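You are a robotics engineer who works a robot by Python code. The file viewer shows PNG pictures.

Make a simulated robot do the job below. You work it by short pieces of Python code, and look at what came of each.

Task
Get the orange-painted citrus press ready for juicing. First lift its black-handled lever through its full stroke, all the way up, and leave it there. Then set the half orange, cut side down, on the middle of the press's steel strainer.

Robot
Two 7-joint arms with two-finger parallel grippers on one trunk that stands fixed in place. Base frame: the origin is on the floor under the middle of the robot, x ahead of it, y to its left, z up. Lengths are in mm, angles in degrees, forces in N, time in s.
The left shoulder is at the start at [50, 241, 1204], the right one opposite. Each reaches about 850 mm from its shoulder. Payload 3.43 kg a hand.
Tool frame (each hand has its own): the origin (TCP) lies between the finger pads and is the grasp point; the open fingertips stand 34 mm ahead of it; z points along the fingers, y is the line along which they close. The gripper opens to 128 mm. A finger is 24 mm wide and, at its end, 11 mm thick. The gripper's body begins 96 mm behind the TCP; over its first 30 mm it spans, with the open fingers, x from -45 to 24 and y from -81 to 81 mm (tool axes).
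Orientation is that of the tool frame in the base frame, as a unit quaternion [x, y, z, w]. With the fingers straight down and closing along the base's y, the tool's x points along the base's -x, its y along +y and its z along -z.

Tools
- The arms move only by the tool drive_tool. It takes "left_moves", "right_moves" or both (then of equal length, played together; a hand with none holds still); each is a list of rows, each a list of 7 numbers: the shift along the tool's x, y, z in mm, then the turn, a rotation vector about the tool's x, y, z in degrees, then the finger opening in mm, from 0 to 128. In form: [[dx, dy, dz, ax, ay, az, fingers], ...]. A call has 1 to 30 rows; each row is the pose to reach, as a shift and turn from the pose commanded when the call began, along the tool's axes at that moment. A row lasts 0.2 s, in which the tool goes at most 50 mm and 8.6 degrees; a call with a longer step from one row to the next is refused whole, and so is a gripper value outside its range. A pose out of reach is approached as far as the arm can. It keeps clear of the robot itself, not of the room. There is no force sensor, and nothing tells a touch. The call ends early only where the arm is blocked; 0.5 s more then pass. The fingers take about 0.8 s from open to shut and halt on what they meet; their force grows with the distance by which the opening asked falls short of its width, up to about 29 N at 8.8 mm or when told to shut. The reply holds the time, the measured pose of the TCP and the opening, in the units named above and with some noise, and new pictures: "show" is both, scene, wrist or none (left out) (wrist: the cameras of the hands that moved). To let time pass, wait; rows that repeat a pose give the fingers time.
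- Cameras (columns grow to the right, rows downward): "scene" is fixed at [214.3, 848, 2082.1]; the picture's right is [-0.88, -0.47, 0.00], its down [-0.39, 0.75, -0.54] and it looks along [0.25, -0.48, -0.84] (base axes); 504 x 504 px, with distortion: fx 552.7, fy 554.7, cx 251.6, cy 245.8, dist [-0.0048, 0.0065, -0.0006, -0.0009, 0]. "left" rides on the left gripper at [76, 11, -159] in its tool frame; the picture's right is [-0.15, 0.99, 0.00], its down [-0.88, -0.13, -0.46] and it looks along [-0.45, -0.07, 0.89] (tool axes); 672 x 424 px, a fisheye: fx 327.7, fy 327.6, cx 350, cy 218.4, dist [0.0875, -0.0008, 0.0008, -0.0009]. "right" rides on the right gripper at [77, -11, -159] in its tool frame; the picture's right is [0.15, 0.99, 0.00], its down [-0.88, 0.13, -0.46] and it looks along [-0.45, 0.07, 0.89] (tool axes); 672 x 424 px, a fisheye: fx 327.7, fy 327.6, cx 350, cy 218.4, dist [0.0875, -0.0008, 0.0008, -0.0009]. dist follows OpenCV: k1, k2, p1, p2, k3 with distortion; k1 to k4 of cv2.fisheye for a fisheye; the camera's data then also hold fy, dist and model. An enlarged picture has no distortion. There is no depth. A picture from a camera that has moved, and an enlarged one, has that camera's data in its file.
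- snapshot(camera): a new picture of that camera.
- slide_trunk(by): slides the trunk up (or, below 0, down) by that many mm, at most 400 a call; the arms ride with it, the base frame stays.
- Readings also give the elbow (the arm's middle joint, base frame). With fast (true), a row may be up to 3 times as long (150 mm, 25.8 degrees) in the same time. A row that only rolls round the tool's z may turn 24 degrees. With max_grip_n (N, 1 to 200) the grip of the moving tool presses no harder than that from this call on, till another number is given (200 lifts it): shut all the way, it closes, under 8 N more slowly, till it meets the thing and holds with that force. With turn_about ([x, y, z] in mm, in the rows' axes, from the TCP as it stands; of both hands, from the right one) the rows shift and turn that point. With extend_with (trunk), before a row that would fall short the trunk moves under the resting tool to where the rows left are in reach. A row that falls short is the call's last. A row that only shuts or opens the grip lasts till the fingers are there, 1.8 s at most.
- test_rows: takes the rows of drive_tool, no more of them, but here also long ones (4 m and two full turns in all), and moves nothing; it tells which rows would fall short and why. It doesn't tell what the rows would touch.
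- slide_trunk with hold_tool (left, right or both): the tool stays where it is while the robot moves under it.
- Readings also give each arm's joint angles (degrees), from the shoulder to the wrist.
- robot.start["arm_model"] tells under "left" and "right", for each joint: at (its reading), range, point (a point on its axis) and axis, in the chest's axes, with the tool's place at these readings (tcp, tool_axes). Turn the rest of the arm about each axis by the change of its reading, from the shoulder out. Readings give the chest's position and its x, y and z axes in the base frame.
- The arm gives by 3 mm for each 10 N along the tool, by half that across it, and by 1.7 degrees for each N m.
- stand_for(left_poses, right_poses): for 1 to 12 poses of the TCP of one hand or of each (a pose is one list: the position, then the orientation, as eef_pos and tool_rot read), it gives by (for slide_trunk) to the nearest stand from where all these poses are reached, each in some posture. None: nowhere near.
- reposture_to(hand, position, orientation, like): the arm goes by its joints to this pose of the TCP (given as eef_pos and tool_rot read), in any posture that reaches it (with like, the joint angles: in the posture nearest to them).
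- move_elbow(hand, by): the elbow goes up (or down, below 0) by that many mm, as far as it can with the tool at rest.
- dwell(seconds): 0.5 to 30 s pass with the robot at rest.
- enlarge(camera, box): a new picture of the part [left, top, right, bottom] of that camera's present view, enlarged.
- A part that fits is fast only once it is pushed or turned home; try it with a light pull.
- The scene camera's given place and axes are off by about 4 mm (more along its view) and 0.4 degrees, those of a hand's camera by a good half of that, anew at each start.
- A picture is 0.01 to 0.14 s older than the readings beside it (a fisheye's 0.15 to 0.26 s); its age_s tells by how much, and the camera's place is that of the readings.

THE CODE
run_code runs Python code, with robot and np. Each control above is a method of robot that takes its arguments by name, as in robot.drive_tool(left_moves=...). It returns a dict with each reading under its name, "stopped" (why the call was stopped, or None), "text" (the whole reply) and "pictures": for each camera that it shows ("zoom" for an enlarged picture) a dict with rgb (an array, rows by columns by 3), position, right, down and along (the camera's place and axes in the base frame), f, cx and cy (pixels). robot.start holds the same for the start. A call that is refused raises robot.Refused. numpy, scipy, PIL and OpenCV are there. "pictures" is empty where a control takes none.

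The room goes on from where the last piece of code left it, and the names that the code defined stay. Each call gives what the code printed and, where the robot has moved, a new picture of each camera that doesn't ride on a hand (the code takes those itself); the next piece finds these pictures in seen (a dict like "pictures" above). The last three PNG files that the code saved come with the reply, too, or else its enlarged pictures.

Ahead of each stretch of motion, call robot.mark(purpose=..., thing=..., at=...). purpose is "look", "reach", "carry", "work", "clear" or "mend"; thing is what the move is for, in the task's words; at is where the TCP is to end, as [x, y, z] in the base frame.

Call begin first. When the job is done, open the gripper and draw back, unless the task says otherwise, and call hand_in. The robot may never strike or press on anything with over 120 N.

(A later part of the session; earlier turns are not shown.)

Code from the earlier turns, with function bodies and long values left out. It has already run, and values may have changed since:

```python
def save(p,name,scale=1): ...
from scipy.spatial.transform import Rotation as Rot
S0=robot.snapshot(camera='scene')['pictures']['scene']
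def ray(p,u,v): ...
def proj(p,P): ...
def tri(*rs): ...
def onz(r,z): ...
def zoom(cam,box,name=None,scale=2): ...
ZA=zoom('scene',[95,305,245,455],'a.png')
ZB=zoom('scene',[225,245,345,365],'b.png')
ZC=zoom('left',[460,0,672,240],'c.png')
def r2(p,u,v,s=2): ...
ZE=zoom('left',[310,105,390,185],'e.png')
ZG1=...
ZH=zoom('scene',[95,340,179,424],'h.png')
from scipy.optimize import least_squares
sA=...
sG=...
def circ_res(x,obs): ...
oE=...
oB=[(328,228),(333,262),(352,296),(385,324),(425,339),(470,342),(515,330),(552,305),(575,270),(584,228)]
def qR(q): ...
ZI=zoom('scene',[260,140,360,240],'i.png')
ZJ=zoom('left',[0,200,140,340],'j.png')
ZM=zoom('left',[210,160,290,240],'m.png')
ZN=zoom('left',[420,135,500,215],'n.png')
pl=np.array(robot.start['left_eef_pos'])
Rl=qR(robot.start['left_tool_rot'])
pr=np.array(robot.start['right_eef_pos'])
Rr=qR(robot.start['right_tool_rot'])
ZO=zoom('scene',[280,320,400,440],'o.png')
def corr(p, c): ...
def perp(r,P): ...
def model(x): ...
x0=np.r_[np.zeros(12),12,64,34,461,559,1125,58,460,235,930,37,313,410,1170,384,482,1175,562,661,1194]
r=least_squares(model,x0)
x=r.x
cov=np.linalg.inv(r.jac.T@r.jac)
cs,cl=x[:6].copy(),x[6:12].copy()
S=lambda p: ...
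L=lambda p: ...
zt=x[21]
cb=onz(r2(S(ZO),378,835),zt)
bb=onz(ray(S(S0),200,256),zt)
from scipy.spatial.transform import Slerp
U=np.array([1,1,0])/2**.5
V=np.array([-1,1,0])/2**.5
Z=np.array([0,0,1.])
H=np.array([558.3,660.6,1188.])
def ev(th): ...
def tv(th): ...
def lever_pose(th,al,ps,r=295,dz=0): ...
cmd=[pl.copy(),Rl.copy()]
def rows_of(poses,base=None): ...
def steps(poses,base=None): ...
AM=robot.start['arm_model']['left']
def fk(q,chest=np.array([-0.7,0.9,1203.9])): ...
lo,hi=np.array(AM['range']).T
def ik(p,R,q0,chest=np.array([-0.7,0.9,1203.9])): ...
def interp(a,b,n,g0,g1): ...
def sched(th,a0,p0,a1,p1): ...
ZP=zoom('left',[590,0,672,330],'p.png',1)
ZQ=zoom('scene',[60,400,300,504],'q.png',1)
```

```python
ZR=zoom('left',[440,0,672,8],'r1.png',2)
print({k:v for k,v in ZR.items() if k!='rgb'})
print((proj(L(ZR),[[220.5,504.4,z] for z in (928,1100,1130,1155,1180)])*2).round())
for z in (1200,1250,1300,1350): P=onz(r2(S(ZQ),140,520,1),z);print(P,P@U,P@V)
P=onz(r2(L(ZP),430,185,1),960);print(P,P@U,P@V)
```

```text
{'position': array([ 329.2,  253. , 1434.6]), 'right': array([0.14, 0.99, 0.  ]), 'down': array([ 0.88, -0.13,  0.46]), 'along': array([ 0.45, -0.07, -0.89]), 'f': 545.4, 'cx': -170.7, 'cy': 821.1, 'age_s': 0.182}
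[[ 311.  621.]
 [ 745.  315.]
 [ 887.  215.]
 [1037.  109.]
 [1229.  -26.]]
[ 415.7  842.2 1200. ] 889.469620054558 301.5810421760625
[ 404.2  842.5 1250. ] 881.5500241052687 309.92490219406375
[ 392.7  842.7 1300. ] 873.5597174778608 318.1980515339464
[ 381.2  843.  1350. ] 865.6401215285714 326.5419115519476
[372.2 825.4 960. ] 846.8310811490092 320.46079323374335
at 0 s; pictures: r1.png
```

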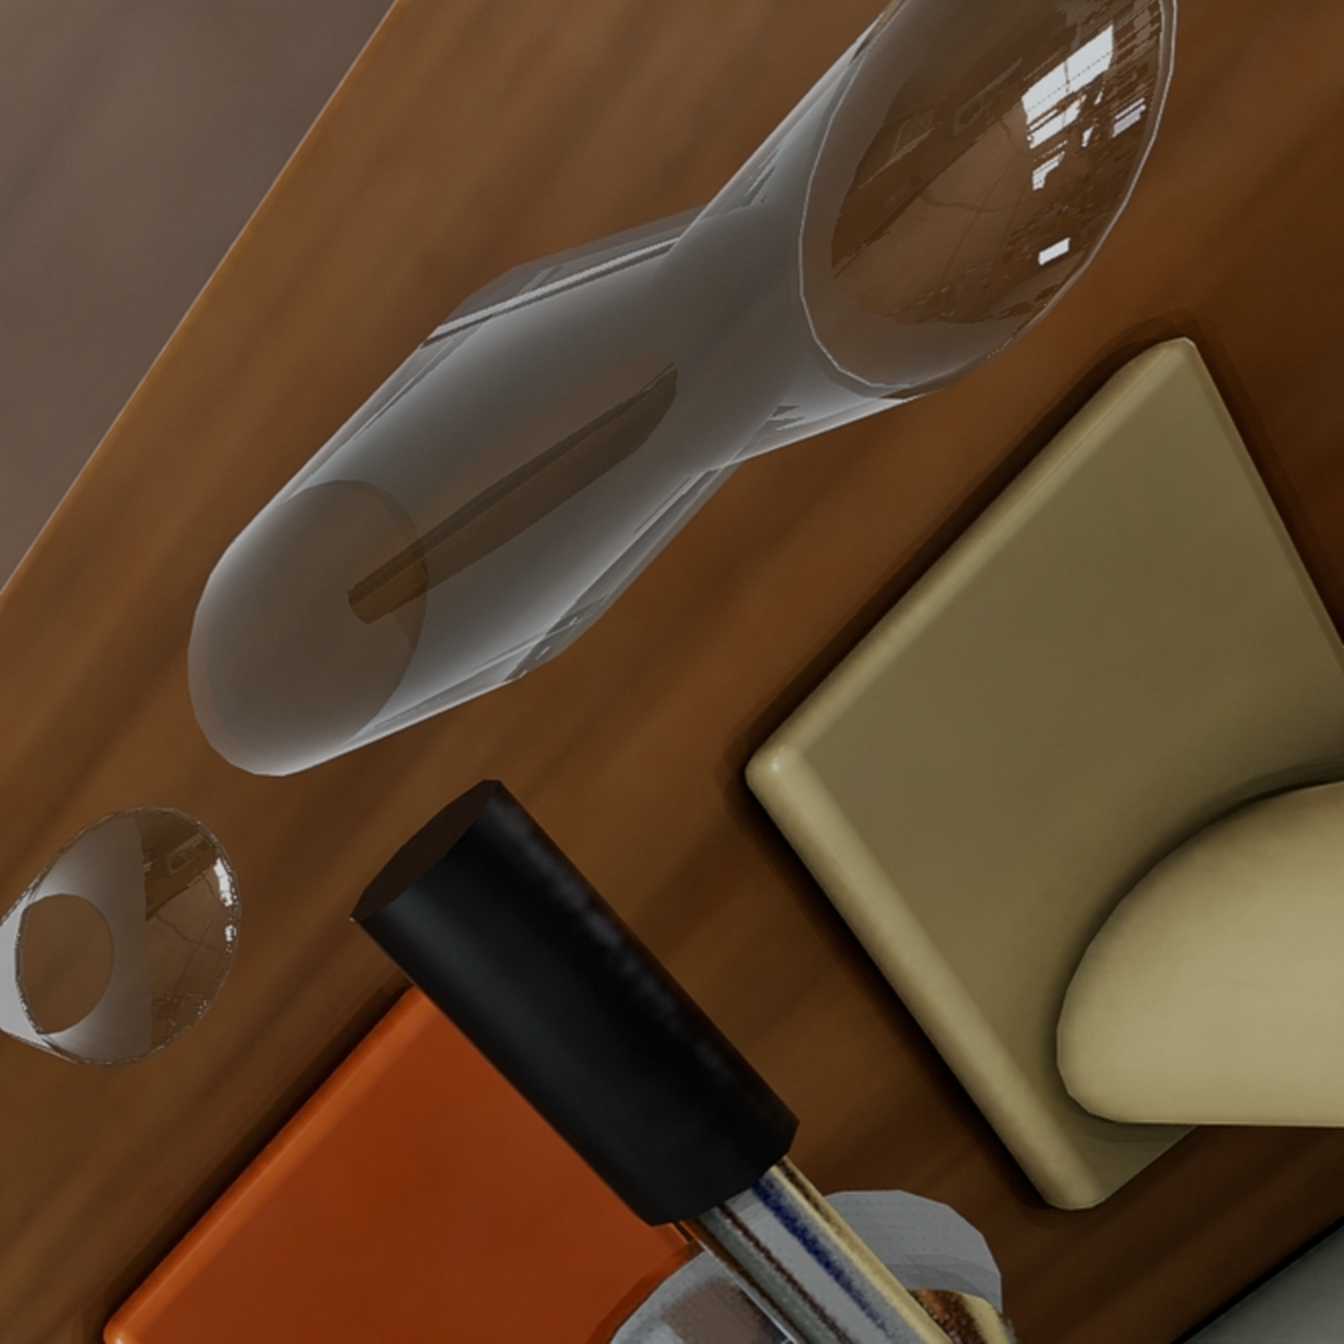

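```python
def boxpts(xr,yr,zr,st=8):
    a=[np.linspace(*r,max(2,int(abs(r[1]-r[0])/st)+1)) for r in (xr,yr,zr)]
    return np.stack(np.meshgrid(*a),-1).reshape(-1,3)
def hand(g):
    f=[boxpts((-12,12),(s*g/2,s*(g/2+11)),(10,34),5) for s in (1,-1)]+[boxpts((-14,14),(s*g/2,s*(g/2+18)),(-96,10),6) for s in (1,-1)]
    b=[boxpts((-45,24),(-81,81),(-160,-96)),boxpts((24,105),(-20,40),(-200,-145)),boxpts((-45,45),(-45,45),(-280,-160))]
    return np.concatenate(f),np.concatenate(b)
def dseg(P,a,b):
    s=np.clip((P-a)@(b-a)/((b-a)@(b-a)),0,1);return np.linalg.norm(P-a-s[:,None]*(b-a),axis=1)
def dcyl(P,c,ax,r,h0,h1):
    h=(P-c)@ax;rr=np.linalg.norm(P-c-h[:,None]*ax,axis=1)-r;dh=np.maximum(h0-h,h-h1)
    return np.where((rr<0)&(dh<0),np.maximum(rr,dh),np.hypot(np.maximum(rr,0),np.maximum(dh,0)))
def clear(p,R,g,th):
    f,b=hand(g);P=np.concatenate([f,b])@R.T+p
    d={'handle':dcyl(P,H,ev(th),15,250,350),'bar':dcyl(P,H,ev(th),9,0,250),
       'cup':dcyl(P,H+140*ev(th),-tv(th),39,9,50),
       'carafe':np.minimum(dcyl(P,np.array([220.5,504.4,0]),Z,33,900,1150),dcyl(P,np.array([220.5,504.4,0]),Z,48,900,1090)),
       'glass':dcyl(P,np.array([311,413,0]),Z,38,900,1020),
       'strainer':dcyl(P,np.array([459.1,561.3,0]),Z,58,1105,1123.3),'col':dcyl(P,H*[1,1,0],Z,36,900,1190),
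       'bottle':dcyl(P,np.array([648,289,0]),Z,32,900,1125),'mixer':dcyl(P,860*U+320*V,Z,55,900,1350),'table':P[:,2]-928}
    return {k:round(float(v.min())) for k,v in d.items() if v.min()<70}
def bez(ps,s):
    ps=[np.array(p,float) for p in ps]
    while len(ps)>1: ps=[a+(b-a)*s for a,b in zip(ps,ps[1:])]
    return ps[0]
RG=285;AL=85;PS=-48
gp,gR=lever_pose(-3.5,AL,PS,r=RG)
pre=gp-62*gR[:,2]
sl=Slerp([0,1],Rot.from_matrix([cmd[1],gR]));print(np.degrees(Rot.from_matrix(cmd[1].T@gR).magnitude()))
n=10
ss=[(i/n) for i in range(1,n+1)]
ease=lambda s:0.65*s+0.35*(1-np.cos(np.pi*s))/2
path=[(bez([cmd[0],cmd[0]+[-25,110,5],pre-60*gR[:,2]+[0,-20,20],pre],ease(s)),sl(min(1,ease(s)*1.0)).as_matrix(),128-62*min(1,s*1.3)) for s in ss]
print(steps(path))
q=np.array(AM['at'])
for p,R,g in path+[(gp+10*gR[:,2],gR,66)]:
    q,e=ik(p,R,q);print(p.round(),round(g),clear(p,R,g,-3.5),q.round())
print(robot.test_rows(left_moves=rows_of(path+[(gp+10*gR[:,2],gR,66)]+[(*lever_pose(th,*sched(th,AL,PS,80,-138),r=RG),30) for th in range(5,76,10)]))['text'])
```

```text
65.82207995420592
[(25.6, 4.8), (32.6, 5.9), (38.5, 6.8), (41.6, 7.5), (40.8, 7.8), (35.8, 7.8), (27.9, 7.5), (19.8, 6.8), (14.9, 5.9), (13.8, 4.8)]
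[ 399.  267. 1277.] 120 {} [ 143.   48. -106.   90.  -53.  110. -132.]
[ 389.  298. 1277.] 112 {} [ 147.   55. -109.   93.  -53.  109. -131.]
[ 374.  334. 1276.] 104 {'handle': 65} [ 150.   63. -108.   95.  -55.  110. -130.]
[ 357.  371. 1273.] 96 {'handle': 42} [ 151.   73. -105.   97.  -57.  112. -129.]
[ 339.  408. 1268.] 88 {'handle': 32, 'bar': 63} [ 149.   82.  -99.   99.  -60.  114. -127.]
[ 324.  439. 1260.] 80 {'handle': 33, 'bar': 58} [ 145.   90.  -91.   99.  -62.  115. -127.]
[ 315.  463. 1249.] 72 {'handle': 36, 'bar': 58, 'carafe': 68} [ 137.   96.  -83.  100.  -63.  112. -128.]
[ 311.  478. 1237.] 66 {'handle': 37, 'bar': 55, 'carafe': 54} [ 129.  102.  -77.  101.  -62.  107. -128.]
[ 313.  485. 1224.] 66 {'handle': 34, 'bar': 50, 'carafe': 44} [ 124.  108.  -75.  103.  -60.  101. -129.]
[ 319.  486. 1212.] 66 {'handle': 28, 'bar': 43, 'carafe': 40} [ 121.  112.  -76.  105.  -59.   94. -129.]
[ 363.  455. 1164.] 66 {'handle': 18, 'bar': 32, 'carafe': 15, 'strainer': 67} [ 117.  112.  -85.  112.  -62.   80. -129.]
every row is in reach
at 0 s; pictures: scene
```

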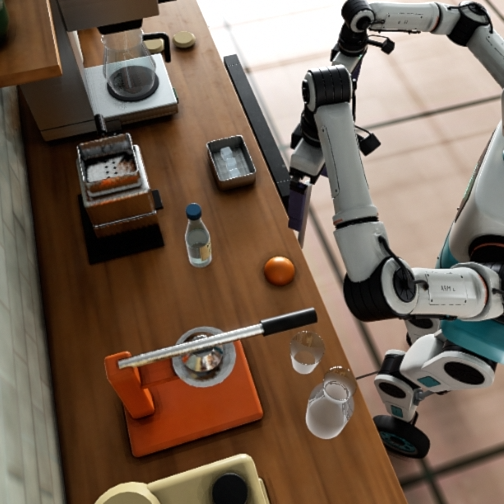

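```python
RG=282;AL=87;PS=-46
gp,gR=lever_pose(-3.5,AL,PS,r=RG)
pre=gp-62*gR[:,2]
sl=Slerp([0,1],Rot.from_matrix([cmd[1],gR]))
path=[(bez([cmd[0],cmd[0]+[-25,110,5],pre-60*gR[:,2]+[0,-20,20],pre],ease(s)),sl(ease(s)).as_matrix(),128-62*min(1,s*1.3)) for s in ss]
print([clear(*a,-3.5) for a in path[3:]],clear(gp+10*gR[:,2],gR,66,-3.5))
def go(path,show='wrist',**kw):
    global last,meas
    r=robot.drive_tool(left_moves=rows_of(path),show=show,**kw)
    meas=(np.array(r['left_eef_pos']),qR(r['left_tool_rot']))
    if r['stopped'] is None and 'short' not in r['text']:
        cmd[0],cmd[1]=path[-1][0].copy(),path[-1][1].copy()
    else:
        print(r['text']);cmd[0],cmd[1]=meas[0].copy(),meas[1].copy()
    print('t',r['time_s'],'pos',meas[0],'err(tool)',(path[-1][1].T@(meas[0]-path[-1][0])).round(1),'rot',np.degrees(Rot.from_matrix(path[-1][1].T@meas[1]).as_rotvec()).round(2),'grip',r['left_grip_width'],'q',r['left_joint angles'],'elbow',r['left_elbow'],'chest',r['chest position'],r['stopped'])
    last=r;return r
robot.mark(purpose='reach',thing='black-handled lever',at=[float(a) for a in gp])
r=go(path)
L1=robot.snapshot(camera='left')['pictures']['left'];save(L1,'l1.png',2)
```

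```text
[{'handle': 44}, {'handle': 34, 'bar': 61}, {'handle': 34, 'bar': 56}, {'handle': 37, 'bar': 56}, {'handle': 38, 'bar': 52, 'carafe': 59}, {'handle': 34, 'bar': 47, 'carafe': 49}, {'handle': 28, 'bar': 41, 'carafe': 45}] {'handle': 18, 'bar': 30, 'carafe': 21, 'strainer': 65}
time_s: 2.1
left_eef_pos: [325.4, 446.7, 1258.9]
left_tool_rot: [-0.237, 0.933, -0.233, 0.136]
left_grip_width: 71.8
left_joint angles: [152.7, 89.9, -99.0, 97.0, -61.9, 115.1, -127.7]
left_elbow: [60.6, 550.6, 1218.1]
left hand out of reach, approached as far as the arm can: row 7 (row 7: joint 1, 6 at its end (1 is at the shoulder); short by 20.0 mm and 5.0 degrees)
right_eef_pos: [514.8, -242.2, 1063.8]
right_tool_rot: [0.002, 1.0, 0.0, 0.0]
right_grip_width: 128.3
right_joint angles: [95.0, 41.5, -79.9, 85.4, -87.3, 103.6, -135.3]
right_elbow: [294.6, -435.0, 1227.0]
left joints allow a turn about the tool's z of: [40.0, -300.0]
trunk travel left (down, up): [-375.0, 26.0]
chest position: [-0.5, -0.4, 1202.9]
chest axes: [[1.0, 0.0001, -0.0002], [-0.0001, 1.0, 0.0003], [0.0002, -0.0003, 1.0]]
t 2.1 pos [ 325.4  446.7 1258.9] err(tool) [ 25.2 -55.4 -11.6] rot [-13.77   8.03  14.48] grip 71.8 q [152.7, 89.9, -99.0, 97.0, -61.9, 115.1, -127.7] elbow [60.6, 550.6, 1218.1] chest [-0.5, -0.4, 1202.9] None
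at 2 s; pictures: scene, l1.png
```

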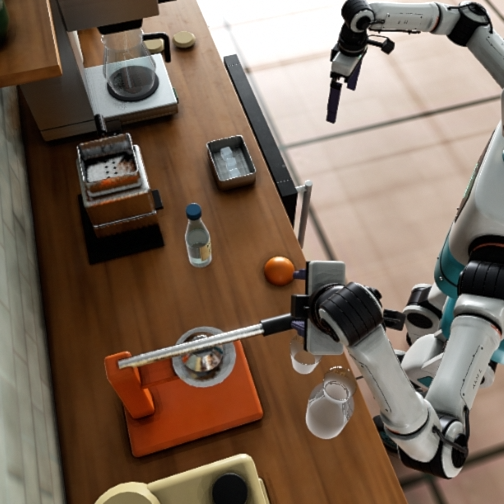

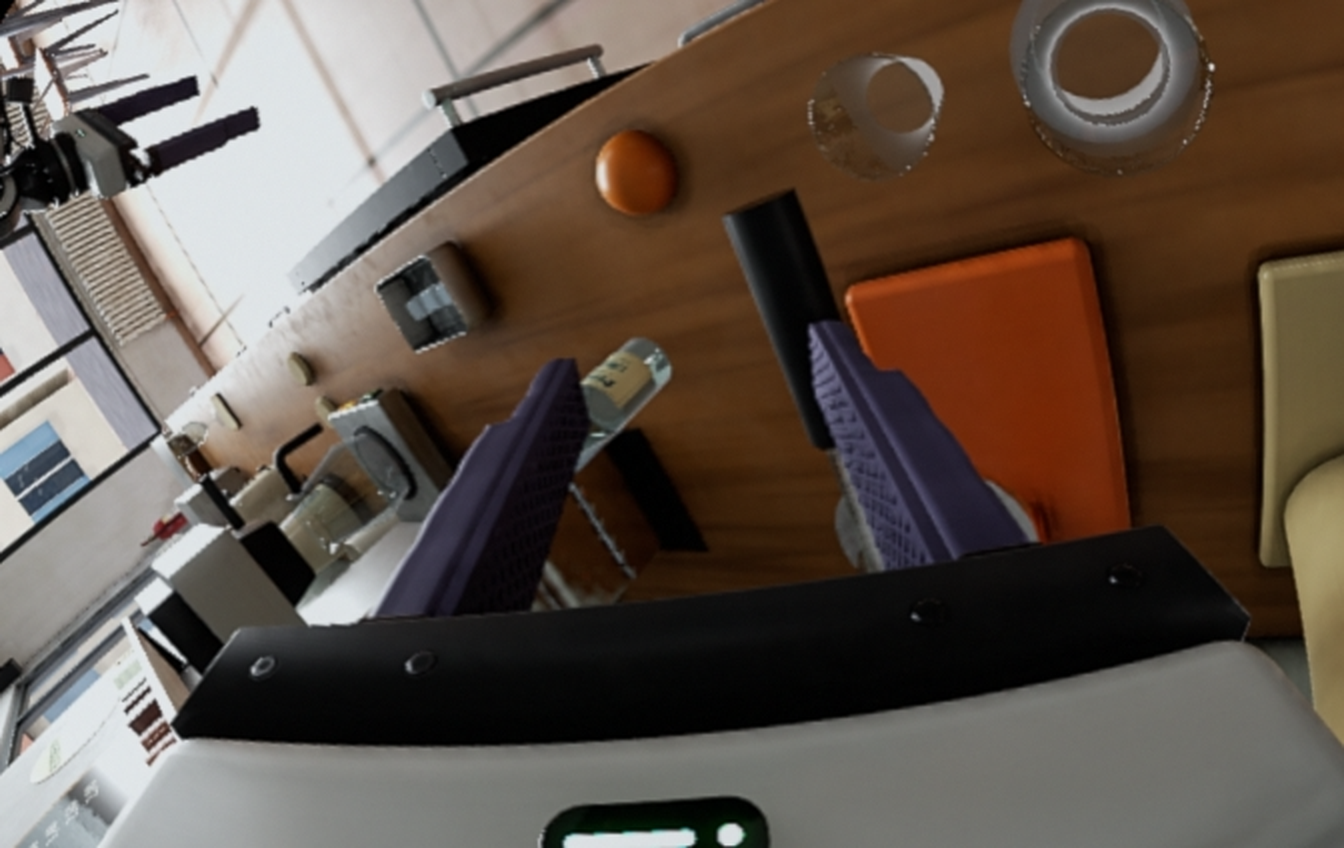

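```python
for AL_,PS_ in ((87,-46),(84,-47),(80,-48)):
    gp_,gR_=lever_pose(-3.5,AL_,PS_,r=RG);pre_=gp_-55*gR_[:,2]
    sl=Slerp([0,1],Rot.from_matrix([cmd[1],gR_]))
    path=[(bez([cmd[0],pre_-22*gR_[:,2]+[0,-8,8],pre_],s),sl(s).as_matrix(),66) for s in (.25,.5,.75,1)]
    full=path+[(gp_+10*gR_[:,2],gR_,66)]+[(*lever_pose(th,*sched(th,AL_,PS_,80,-138),r=RG),30) for th in range(5,96,10)]
    print(AL_,PS_,steps(path),[clear(*a,-3.5) for a in full[:5]])
    print(robot.test_rows(left_moves=rows_of(full))['text'])
Z1a=zoom('left',[290,50,450,240],'a.png')
Z1b=zoom('left',[285,55,350,120],'b.png')
```

```text
87 -46 [(22.5, 5.4), (17.9, 5.4), (14.4, 5.4), (12.9, 5.4)] [{'handle': 30, 'bar': 51}, {'handle': 29, 'bar': 46, 'carafe': 58}, {'handle': 28, 'bar': 42, 'carafe': 50}, {'handle': 24, 'bar': 37, 'carafe': 45}, {'handle': 18, 'bar': 30, 'carafe': 21, 'strainer': 65}]
every row is in reach
84 -47 [(22.4, 5.9), (17.8, 5.9), (14.3, 5.9), (12.9, 5.9)] [{'handle': 30, 'bar': 51, 'carafe': 69}, {'handle': 29, 'bar': 47, 'carafe': 55}, {'handle': 28, 'bar': 43, 'carafe': 47}, {'handle': 23, 'bar': 38, 'carafe': 42}, {'handle': 18, 'bar': 30, 'carafe': 17, 'strainer': 63}]
every row is in reach
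80 -48 [(22.3, 6.6), (17.7, 6.6), (14.3, 6.6), (13.0, 6.6)] [{'handle': 30, 'bar': 52, 'carafe': 68}, {'handle': 29, 'bar': 49, 'carafe': 53}, {'handle': 27, 'bar': 45, 'carafe': 44}, {'handle': 23, 'bar': 39, 'carafe': 38}, {'handle': 18, 'bar': 30, 'carafe': 12, 'strainer': 60}]
every row is in reach
at 2 s; pictures: scene, a.png, b.png
```

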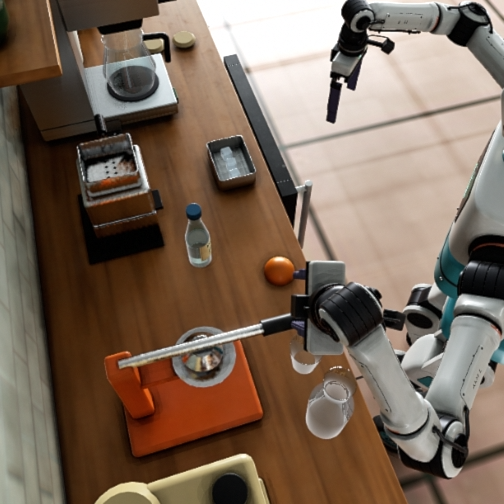

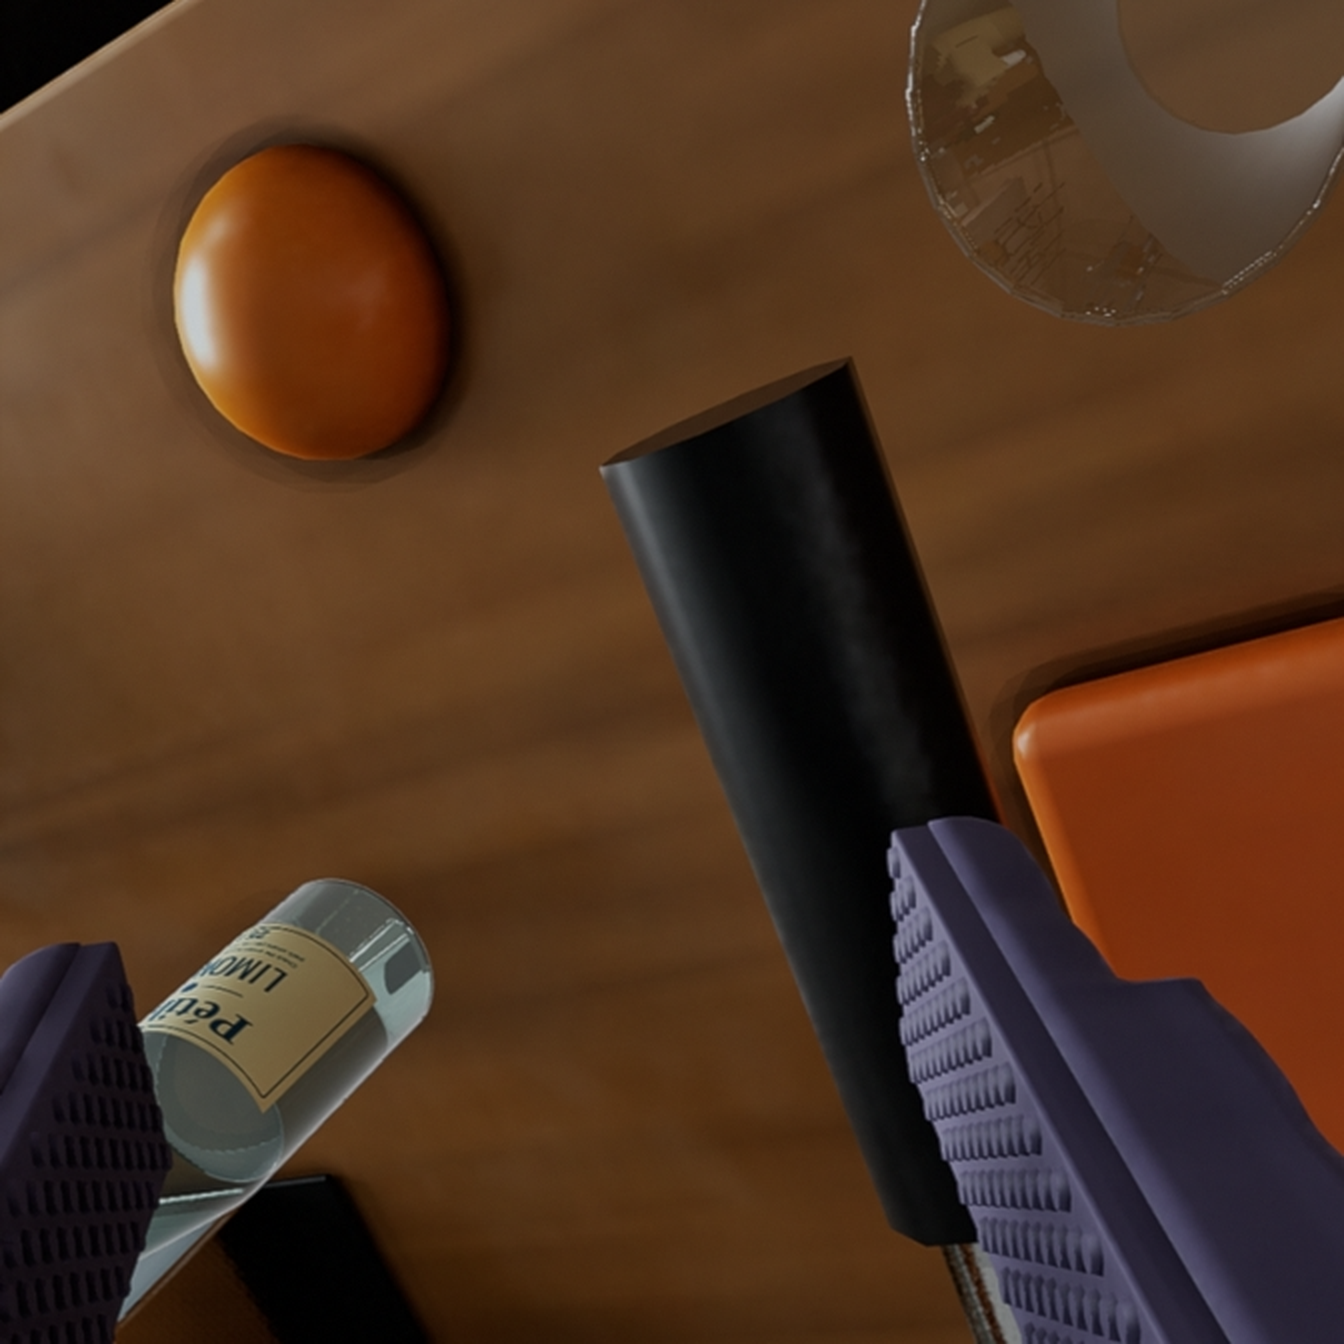

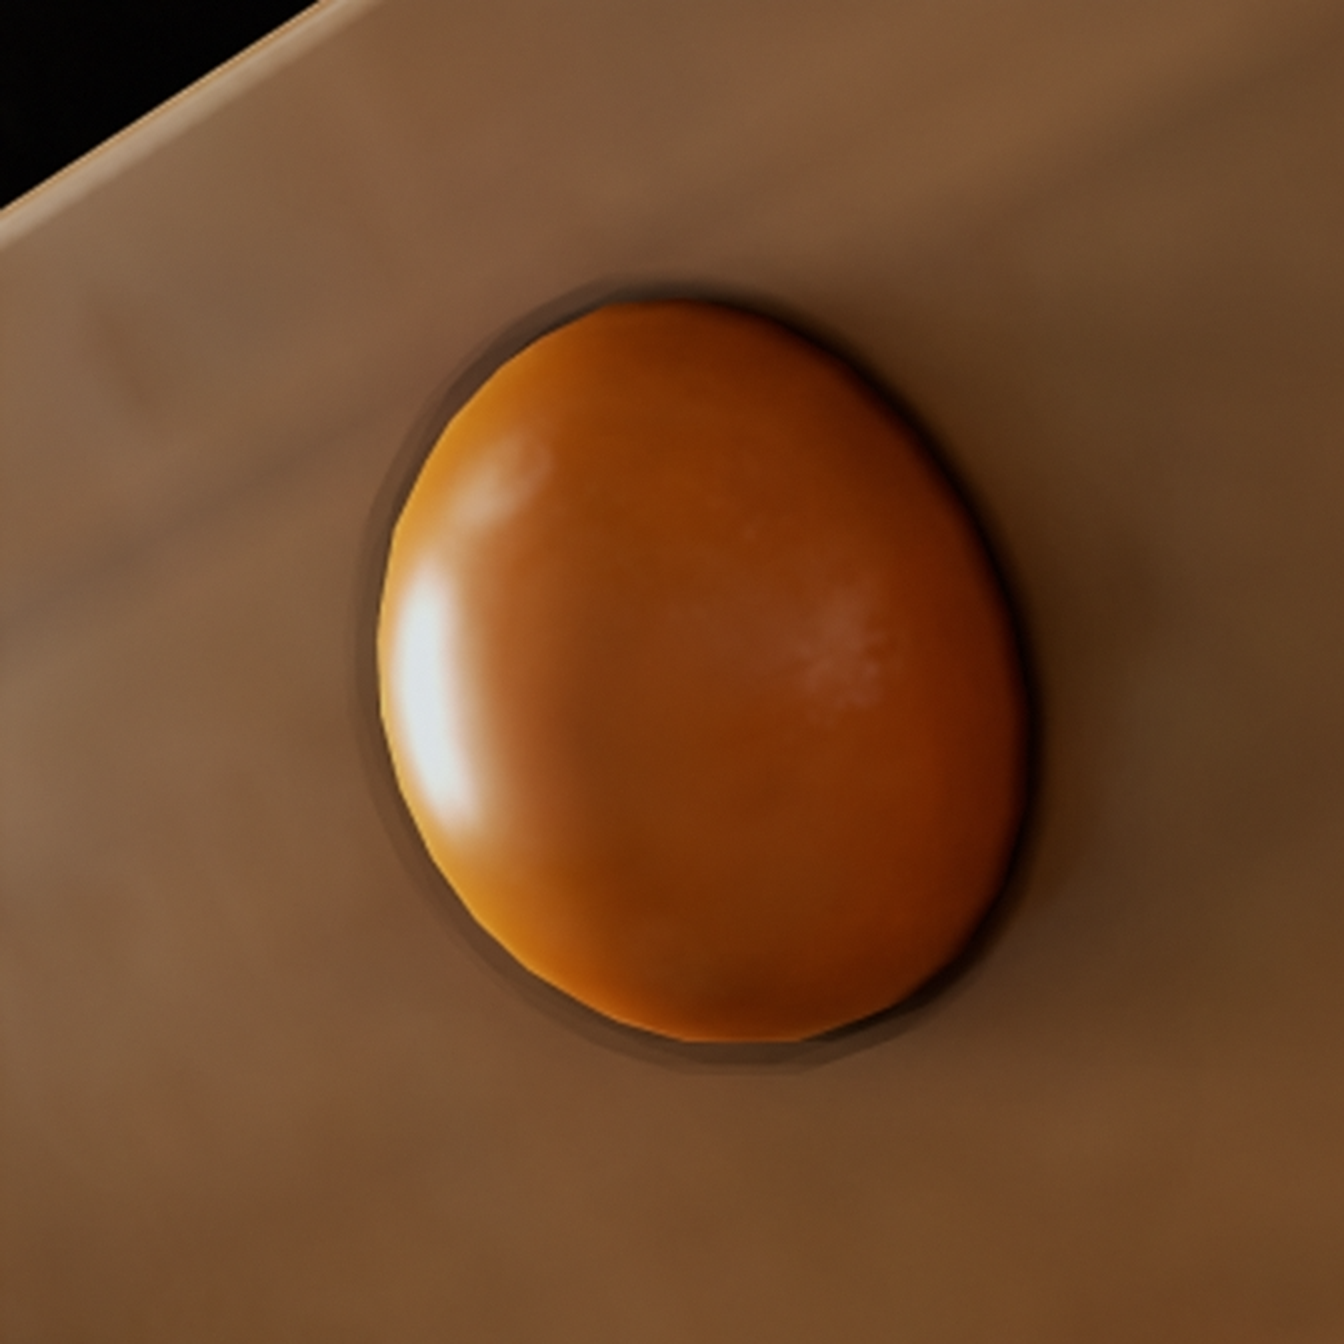

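```python
print('pred handle end',(proj(L(Z1a),x[23:26])*2).round(),'seen 726,412')
print(tri(r2(L(Z1a),726,412),r2(L(ZC),400,396),r2(S(ZB),757,587)))
o1=[(660,300),(745,310),(830,355),(910,425),(970,510),(1012,610),(1029,710),(1024,800),(1005,880),(962,955),(895,1008),(803,1041)]
o1dome=[(602,306),(503,366),(450,422),(396,527),(379,640),(382,712),(402,792),(432,857),(477,918),(530,970),(618,1021)]
def model2(x):
    cl=x[6:12];d=x[32:38]
    L1_=lambda p:corr(corr(p,cl),d)
    return np.r_[model(x[:32]),perp(r2(L1_(Z1a),726,412),x[23:26])/.5,np.array(circ_res(x[19:23],[(L1_(Z1b),o1)]))/1.0,d[:3]/.6,d[3:]/.12]
r=least_squares(model2,np.r_[x,np.zeros(6)]);x2=r.x
print('cs',x2[:6],'cl',x2[6:12],x2[32:]);print('strainer',x2[15:19],'orange',x2[19:23]);print(x2[23:32].reshape(3,3),r.cost)
og=x2[19:23]
print([round(float(np.linalg.norm(perp(r2(corr(corr(Z1b,x2[6:12]),x2[32:]),*uv),og[:3]))),1) for uv in o1dome])
```

```text
pred handle end [[685. 427.]] seen 726,412
(array([ 310.3,  414.2, 1164.2]), [2.3, 1.0, 2.2])
cs [ 1.29  2.21 -1.45 -0.32 -0.   -0.17] cl [ 1.35  0.23  1.92  0.13 -0.    0.13] [-0.37  0.25  0.13 -0.08 -0.06 -0.03]
strainer [ 460.39  563.94 1119.35   58.29] orange [460.37 236.94 920.32  37.44]
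[[ 310.76  414.78 1162.47]
 [ 382.48  486.88 1169.46]
 [ 561.41  665.49 1189.76]] 14.23350923835713
[37.3, 36.9, 36.8, 36.5, 36.1, 36.1, 36.0, 36.0, 35.9, 36.0, 36.2]
at 2 s; pictures: none, as the robot has not moved
```

```python
H=np.array([560.2,663.6,1184.5]);TH0=-3.5
print(H+350*ev(TH0),H+250*ev(TH0))
AL,PS=87,-46
gp,gR=lever_pose(TH0,AL,PS,r=RG);pre=gp-52*gR[:,2]
sl=Slerp([0,1],Rot.from_matrix([cmd[1],gR]))
path=[(bez([cmd[0],pre-22*gR[:,2]+[0,-8,8],pre],s),sl(s).as_matrix(),66) for s in (.25,.5,.75,1)]
t=robot.test_rows(left_moves=rows_of(path+[(gp+8*gR[:,2],gR,66)]))['text'];print(t,clear(gp+8*gR[:,2],gR,66,TH0))
if t.startswith('every'):
    robot.mark(purpose='reach',thing='black-handled lever',at=[float(a) for a in gp])
    r=go(path)
    L2=robot.snapshot(camera='left')['pictures']['left'];save(L2,'l1.png',2)
    Z2a=zoom('left',[260,70,440,250],'a.png')
```

```text
[ 313.17  416.57 1163.13] [ 383.75  487.15 1169.24]
every row is in reach {'handle': 18, 'bar': 30, 'carafe': 20, 'strainer': 62}
t 3.3 pos [ 332.1  488.6 1202.7] err(tool) [-1.3  0.5  0.3] rot [-0.08  0.18 -0.04] grip 65.7 q [141.6, 107.8, -92.0, 101.8, -65.0, 101.5, -126.6] elbow [2.1, 543.5, 1141.7] chest [-0.5, -0.1, 1199.4] None
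at 3 s; pictures: scene, l1.png, a.png
```

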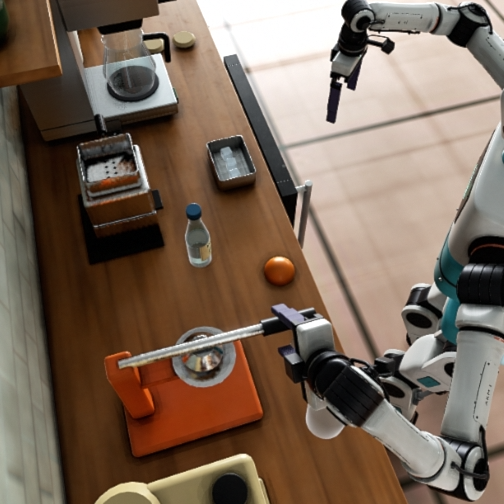

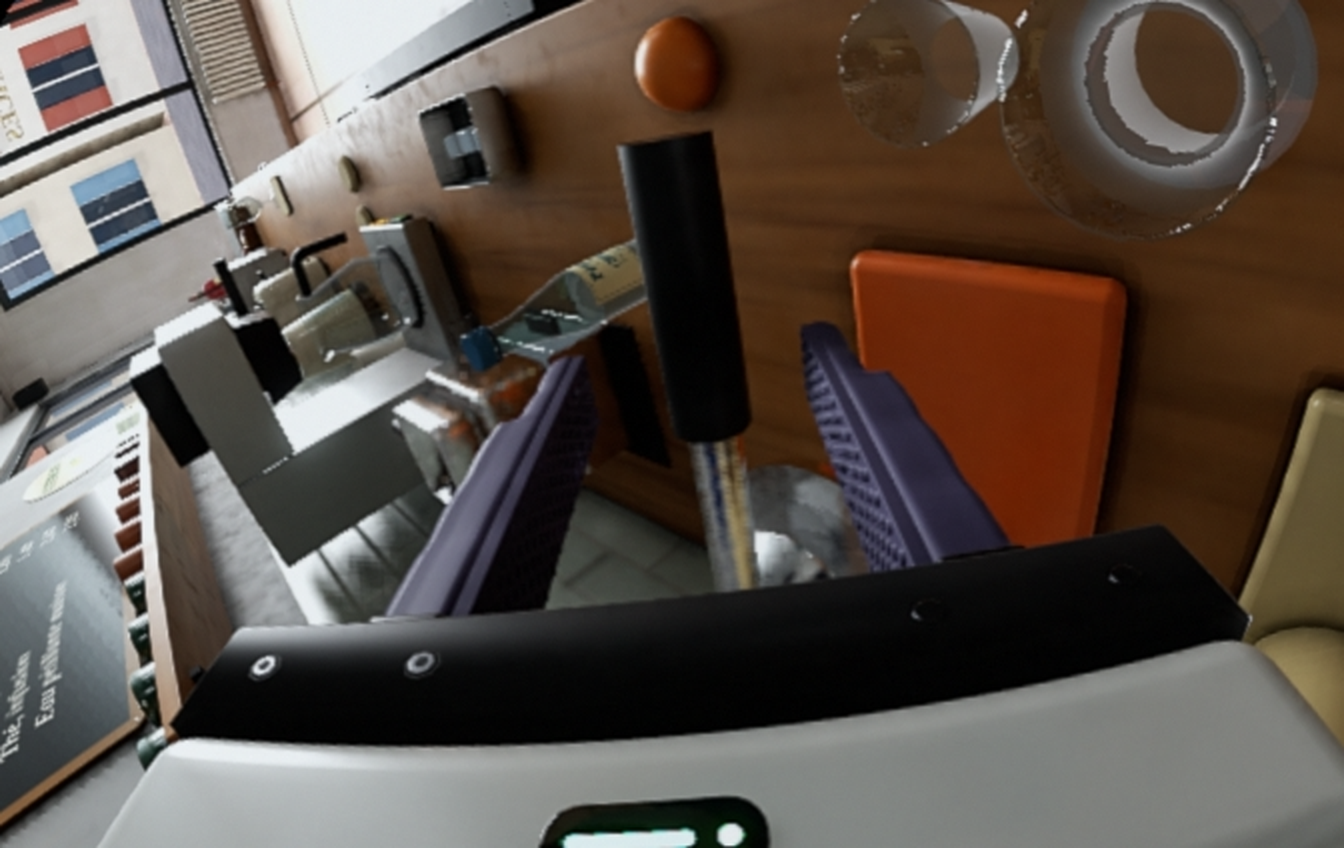

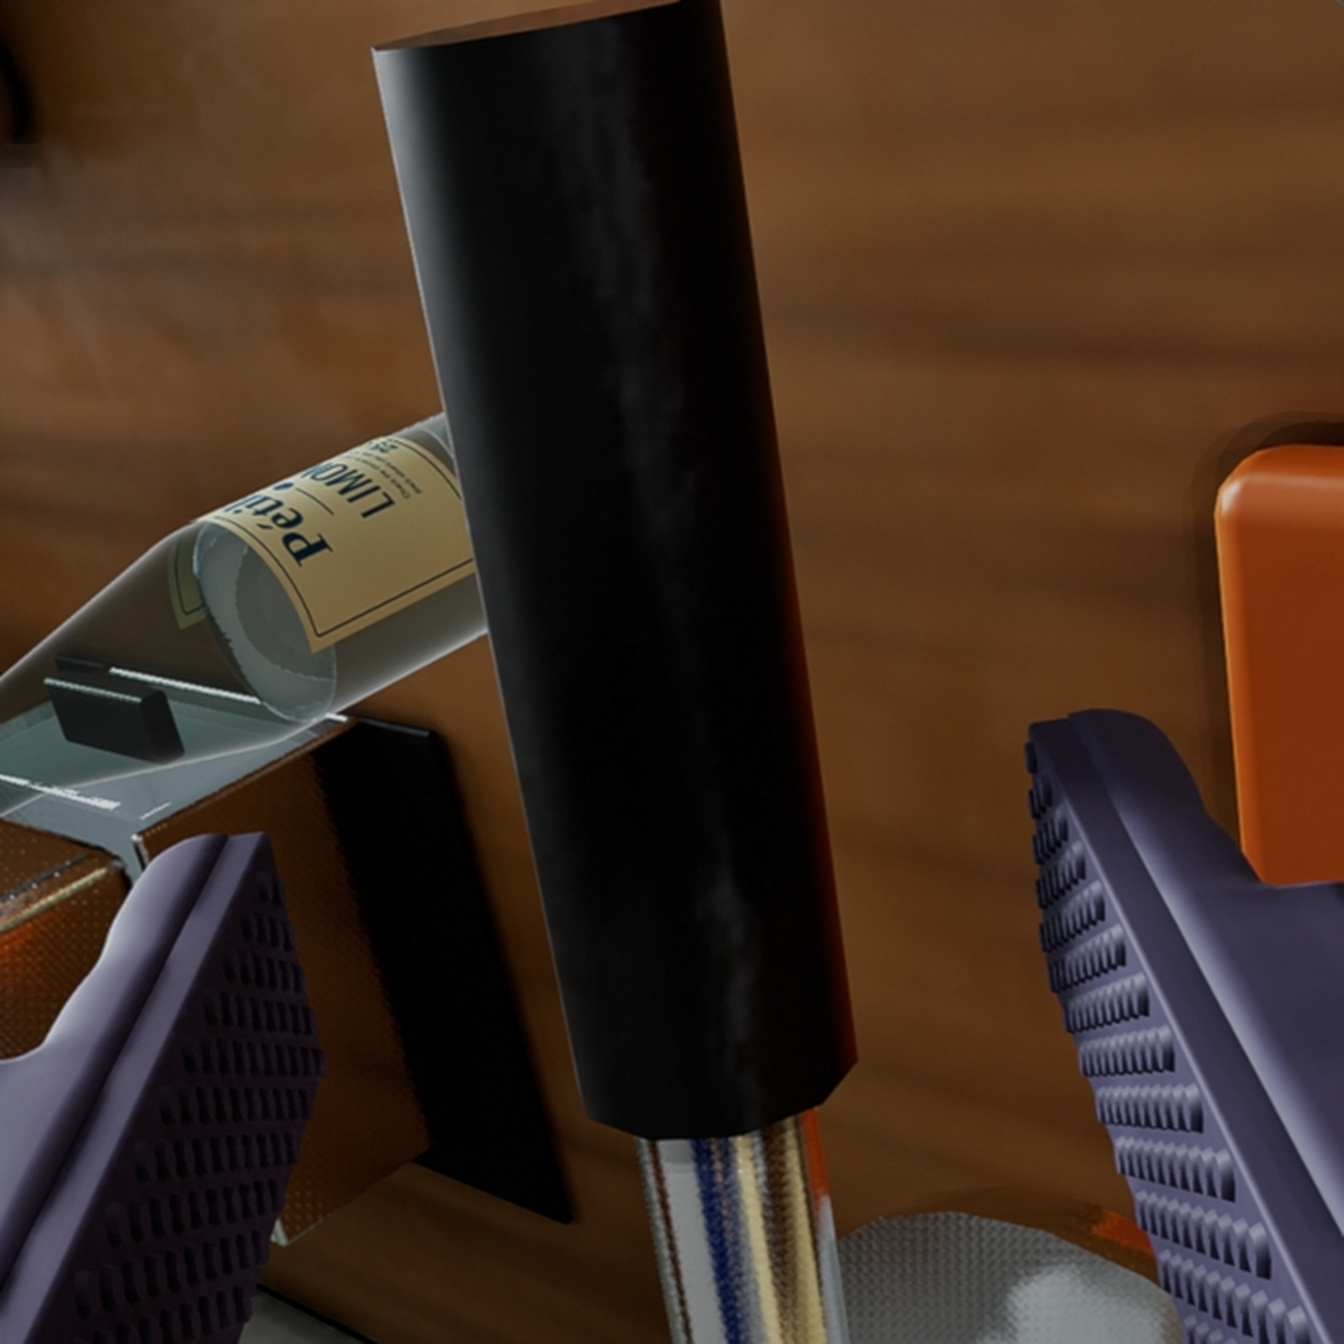

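```python
cs,cl=x2[:6].copy(),x2[6:12].copy()
Z2b=zoom('left',[305,0,375,80],'b.png')
Z2c=zoom('left',[335,210,455,310],'c.png')
print((proj(L(Z2a),[x2[23:26],x2[26:29],H+350*ev(TH0),H+250*ev(TH0)])*2).round())
print((proj(L(Z2b),[x2[23:26],x2[19:22]])*2).round())
```

```text
[[ 517.    7.]
 [ 691. 1083.]
 [ 516.   48.]
 [ 689. 1089.]]
[[ 529. 1152.]
 [ 732.  540.]]
at 3 s; pictures: b.png, c.png
```

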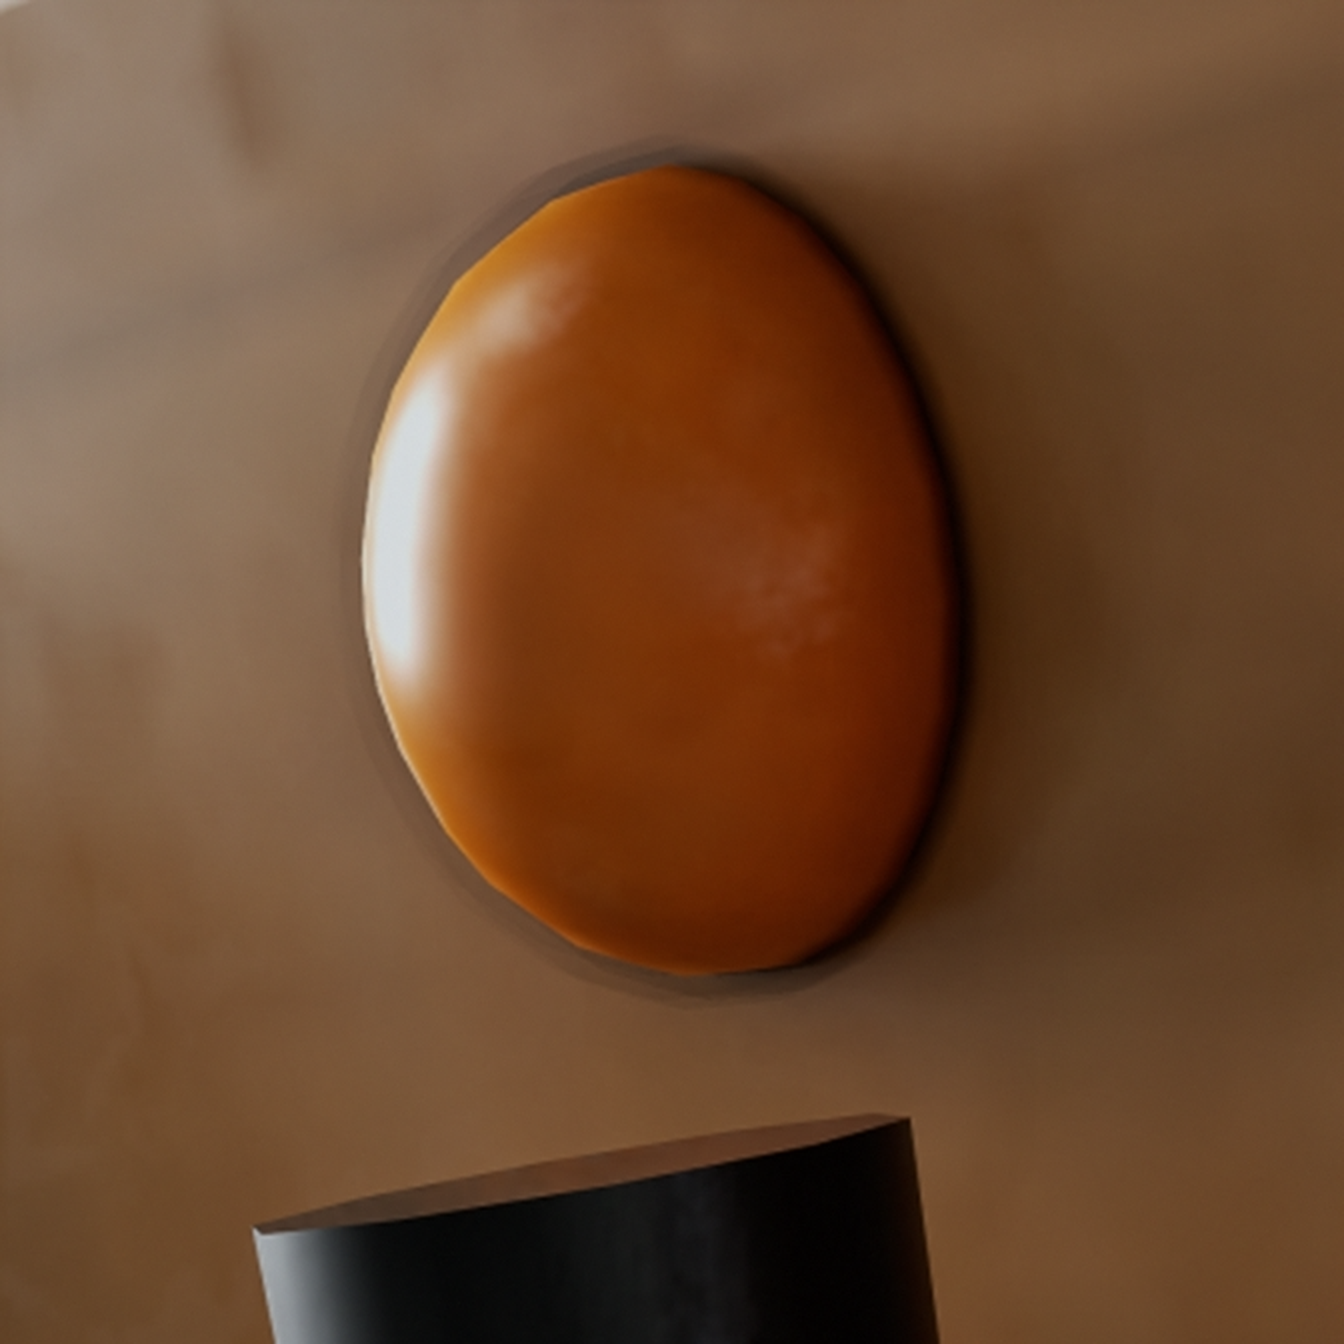

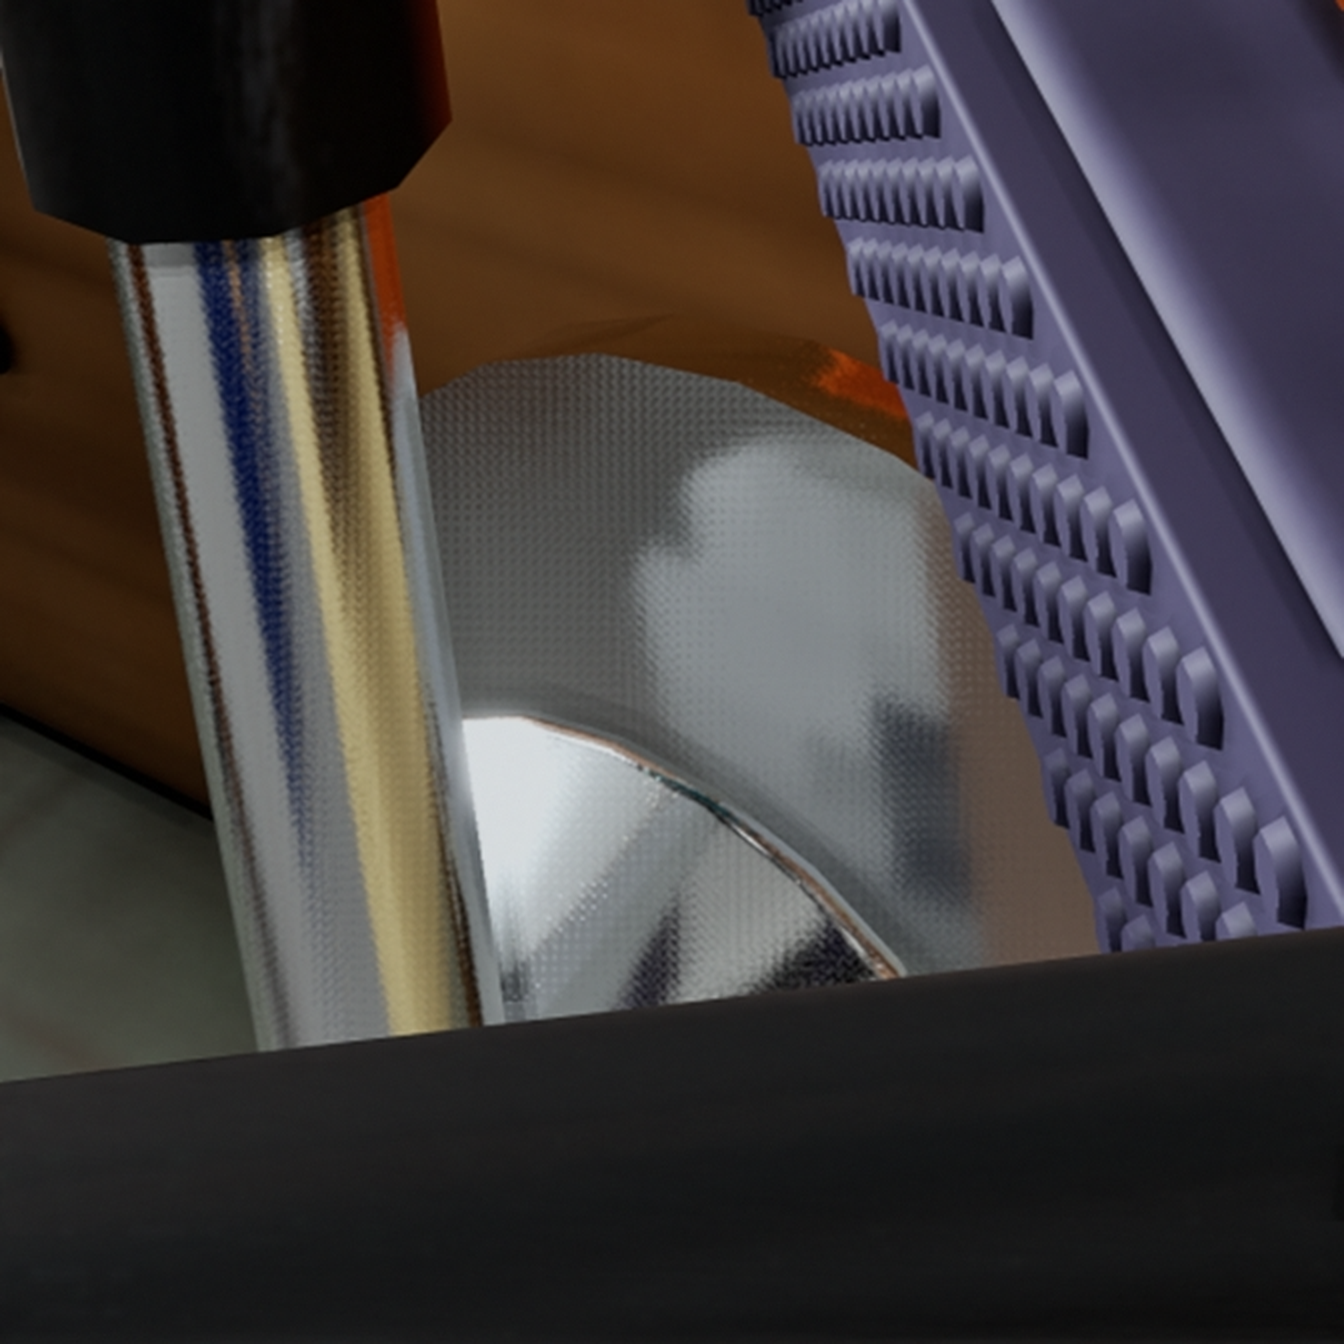

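```python
o2=[(672,166),(735,180),(800,220),(860,290),(910,380),(942,480),(958,590),(955,700),(935,810),(905,878),(862,930),(800,962)]
s2=[(425,398),(490,361),(600,353),(742,383),(900,458)]
def model3(x):
    cl=x[6:12];d=x[38:44]
    L2_=lambda p:corr(corr(p,cl),d)
    He,Hs,Hh=x[23:26],x[26:29],x[29:32]
    e=(He-Hs)/np.linalg.norm(He-Hs)
    return np.r_[model2(x[:38]),perp(r2(L2_(Z2b),582,1172),He)/.5,perp(r2(L2_(Z2a),718,1077),Hs)/.8,
       np.array(circ_res(x[19:23],[(L2_(Z2b),o2)]))/1.2,np.array(circ_res(x[15:19],[(L2_(Z2c),s2)]))/1.0,d[:3]/.6,d[3:]/.12,
       ((He-Hs)@V)/1.0,((He-Hh)@V)/1.5,((He-x[15:18])@V)/1.5]
r=least_squares(model3,np.r_[x2,np.zeros(6)]);x3=r.x
print('cs',x3[:6],'cl',x3[6:12],x3[32:]);print('strainer',x3[15:19],'orange',x3[19:23]);print(x3[23:32].reshape(3,3),r.cost)
He,Hs,Hh=x3[23:32].reshape(3,3)
print([(round(P@U,1),round(P@V,1)) for P in (He,Hs,Hh,x3[15:18],H)], np.degrees(np.arcsin((Hs-He)[2]/np.linalg.norm(Hs-He))))
cov=np.linalg.inv(r.jac.T@r.jac);print(np.sqrt(np.diag(cov))[15:32])
```

```text
cs [-0.09  5.49 -5.1  -0.14  0.05 -0.23] cl [0.98 0.25 2.56 0.15 0.08 0.14] [-0.01  0.09 -0.05 -0.15 -0.19 -0.13 -0.88  0.33 -0.89  0.31  0.08  0.26]
strainer [ 460.61  564.6  1118.31   58.5 ] orange [459.88 237.71 923.52  37.19]
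[[ 310.91  414.85 1161.1 ]
 [ 382.55  487.15 1167.54]
 [ 562.17  666.52 1188.9 ]] 39.64302836317868
[(np.float64(513.2), np.float64(73.5)), (np.float64(615.0), np.float64(74.0)), (np.float64(868.8), np.float64(73.8)), (np.float64(724.9), np.float64(73.5)), (np.float64(865.4), np.float64(73.1))] 3.621917998905958
[0.92 1.   1.19 0.27 1.08 0.6  1.75 0.21 0.75 0.58 1.09 0.83 0.81 1.18 1.95 2.08 2.64]
at 3 s; pictures: none, as the robot has not moved
```

```python
cs,cl=x3[:6].copy(),x3[6:12].copy()
H=866.5*U+73.7*V+1183.5*Z;TH0=-3.6
def arc(th):
    s=(th-TH0)/88.6;ps=-46-90*s;al=87-6*min(s,1)+max(th-85,0)*.6
    return lever_pose(th,al,ps,r=RG,dz=max(10-0.26*90*s,-4))
gp,gR=arc(TH0)
print(clear(gp,gR,66,TH0))
path=[(cmd[0]+(gp-cmd[0])*s,gR,g) for s,g in ((.4,64),(.8,58),(1,52))]
t=robot.test_rows(left_moves=rows_of(path+[(*arc(th),0) for th in range(3,96,6)]))['text'];print(t)
if t.startswith('every'):
    robot.mark(purpose='reach',thing='black-handled lever',at=[float(a) for a in gp])
    r=go(path+[(gp,gR,0)],max_grip_n=12)
    L3=robot.snapshot(camera='left')['pictures']['left'];save(L3,'l1.png',2)
```

```text
{'handle': 18, 'bar': 30, 'carafe': 19, 'strainer': 60}
every row is in reach
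t 6.1 pos [ 367.4  461.3 1158.2] err(tool) [0.1 0.4 0.6] rot [-0.12  0.08  0.12] grip 29.9 q [140.3, 109.3, -101.8, 108.1, -67.8, 89.9, -126.9] elbow [0.7, 540.7, 1133.5] chest [-0.8, 1.6, 1202.1] None
at 6 s; pictures: scene, l1.png
```

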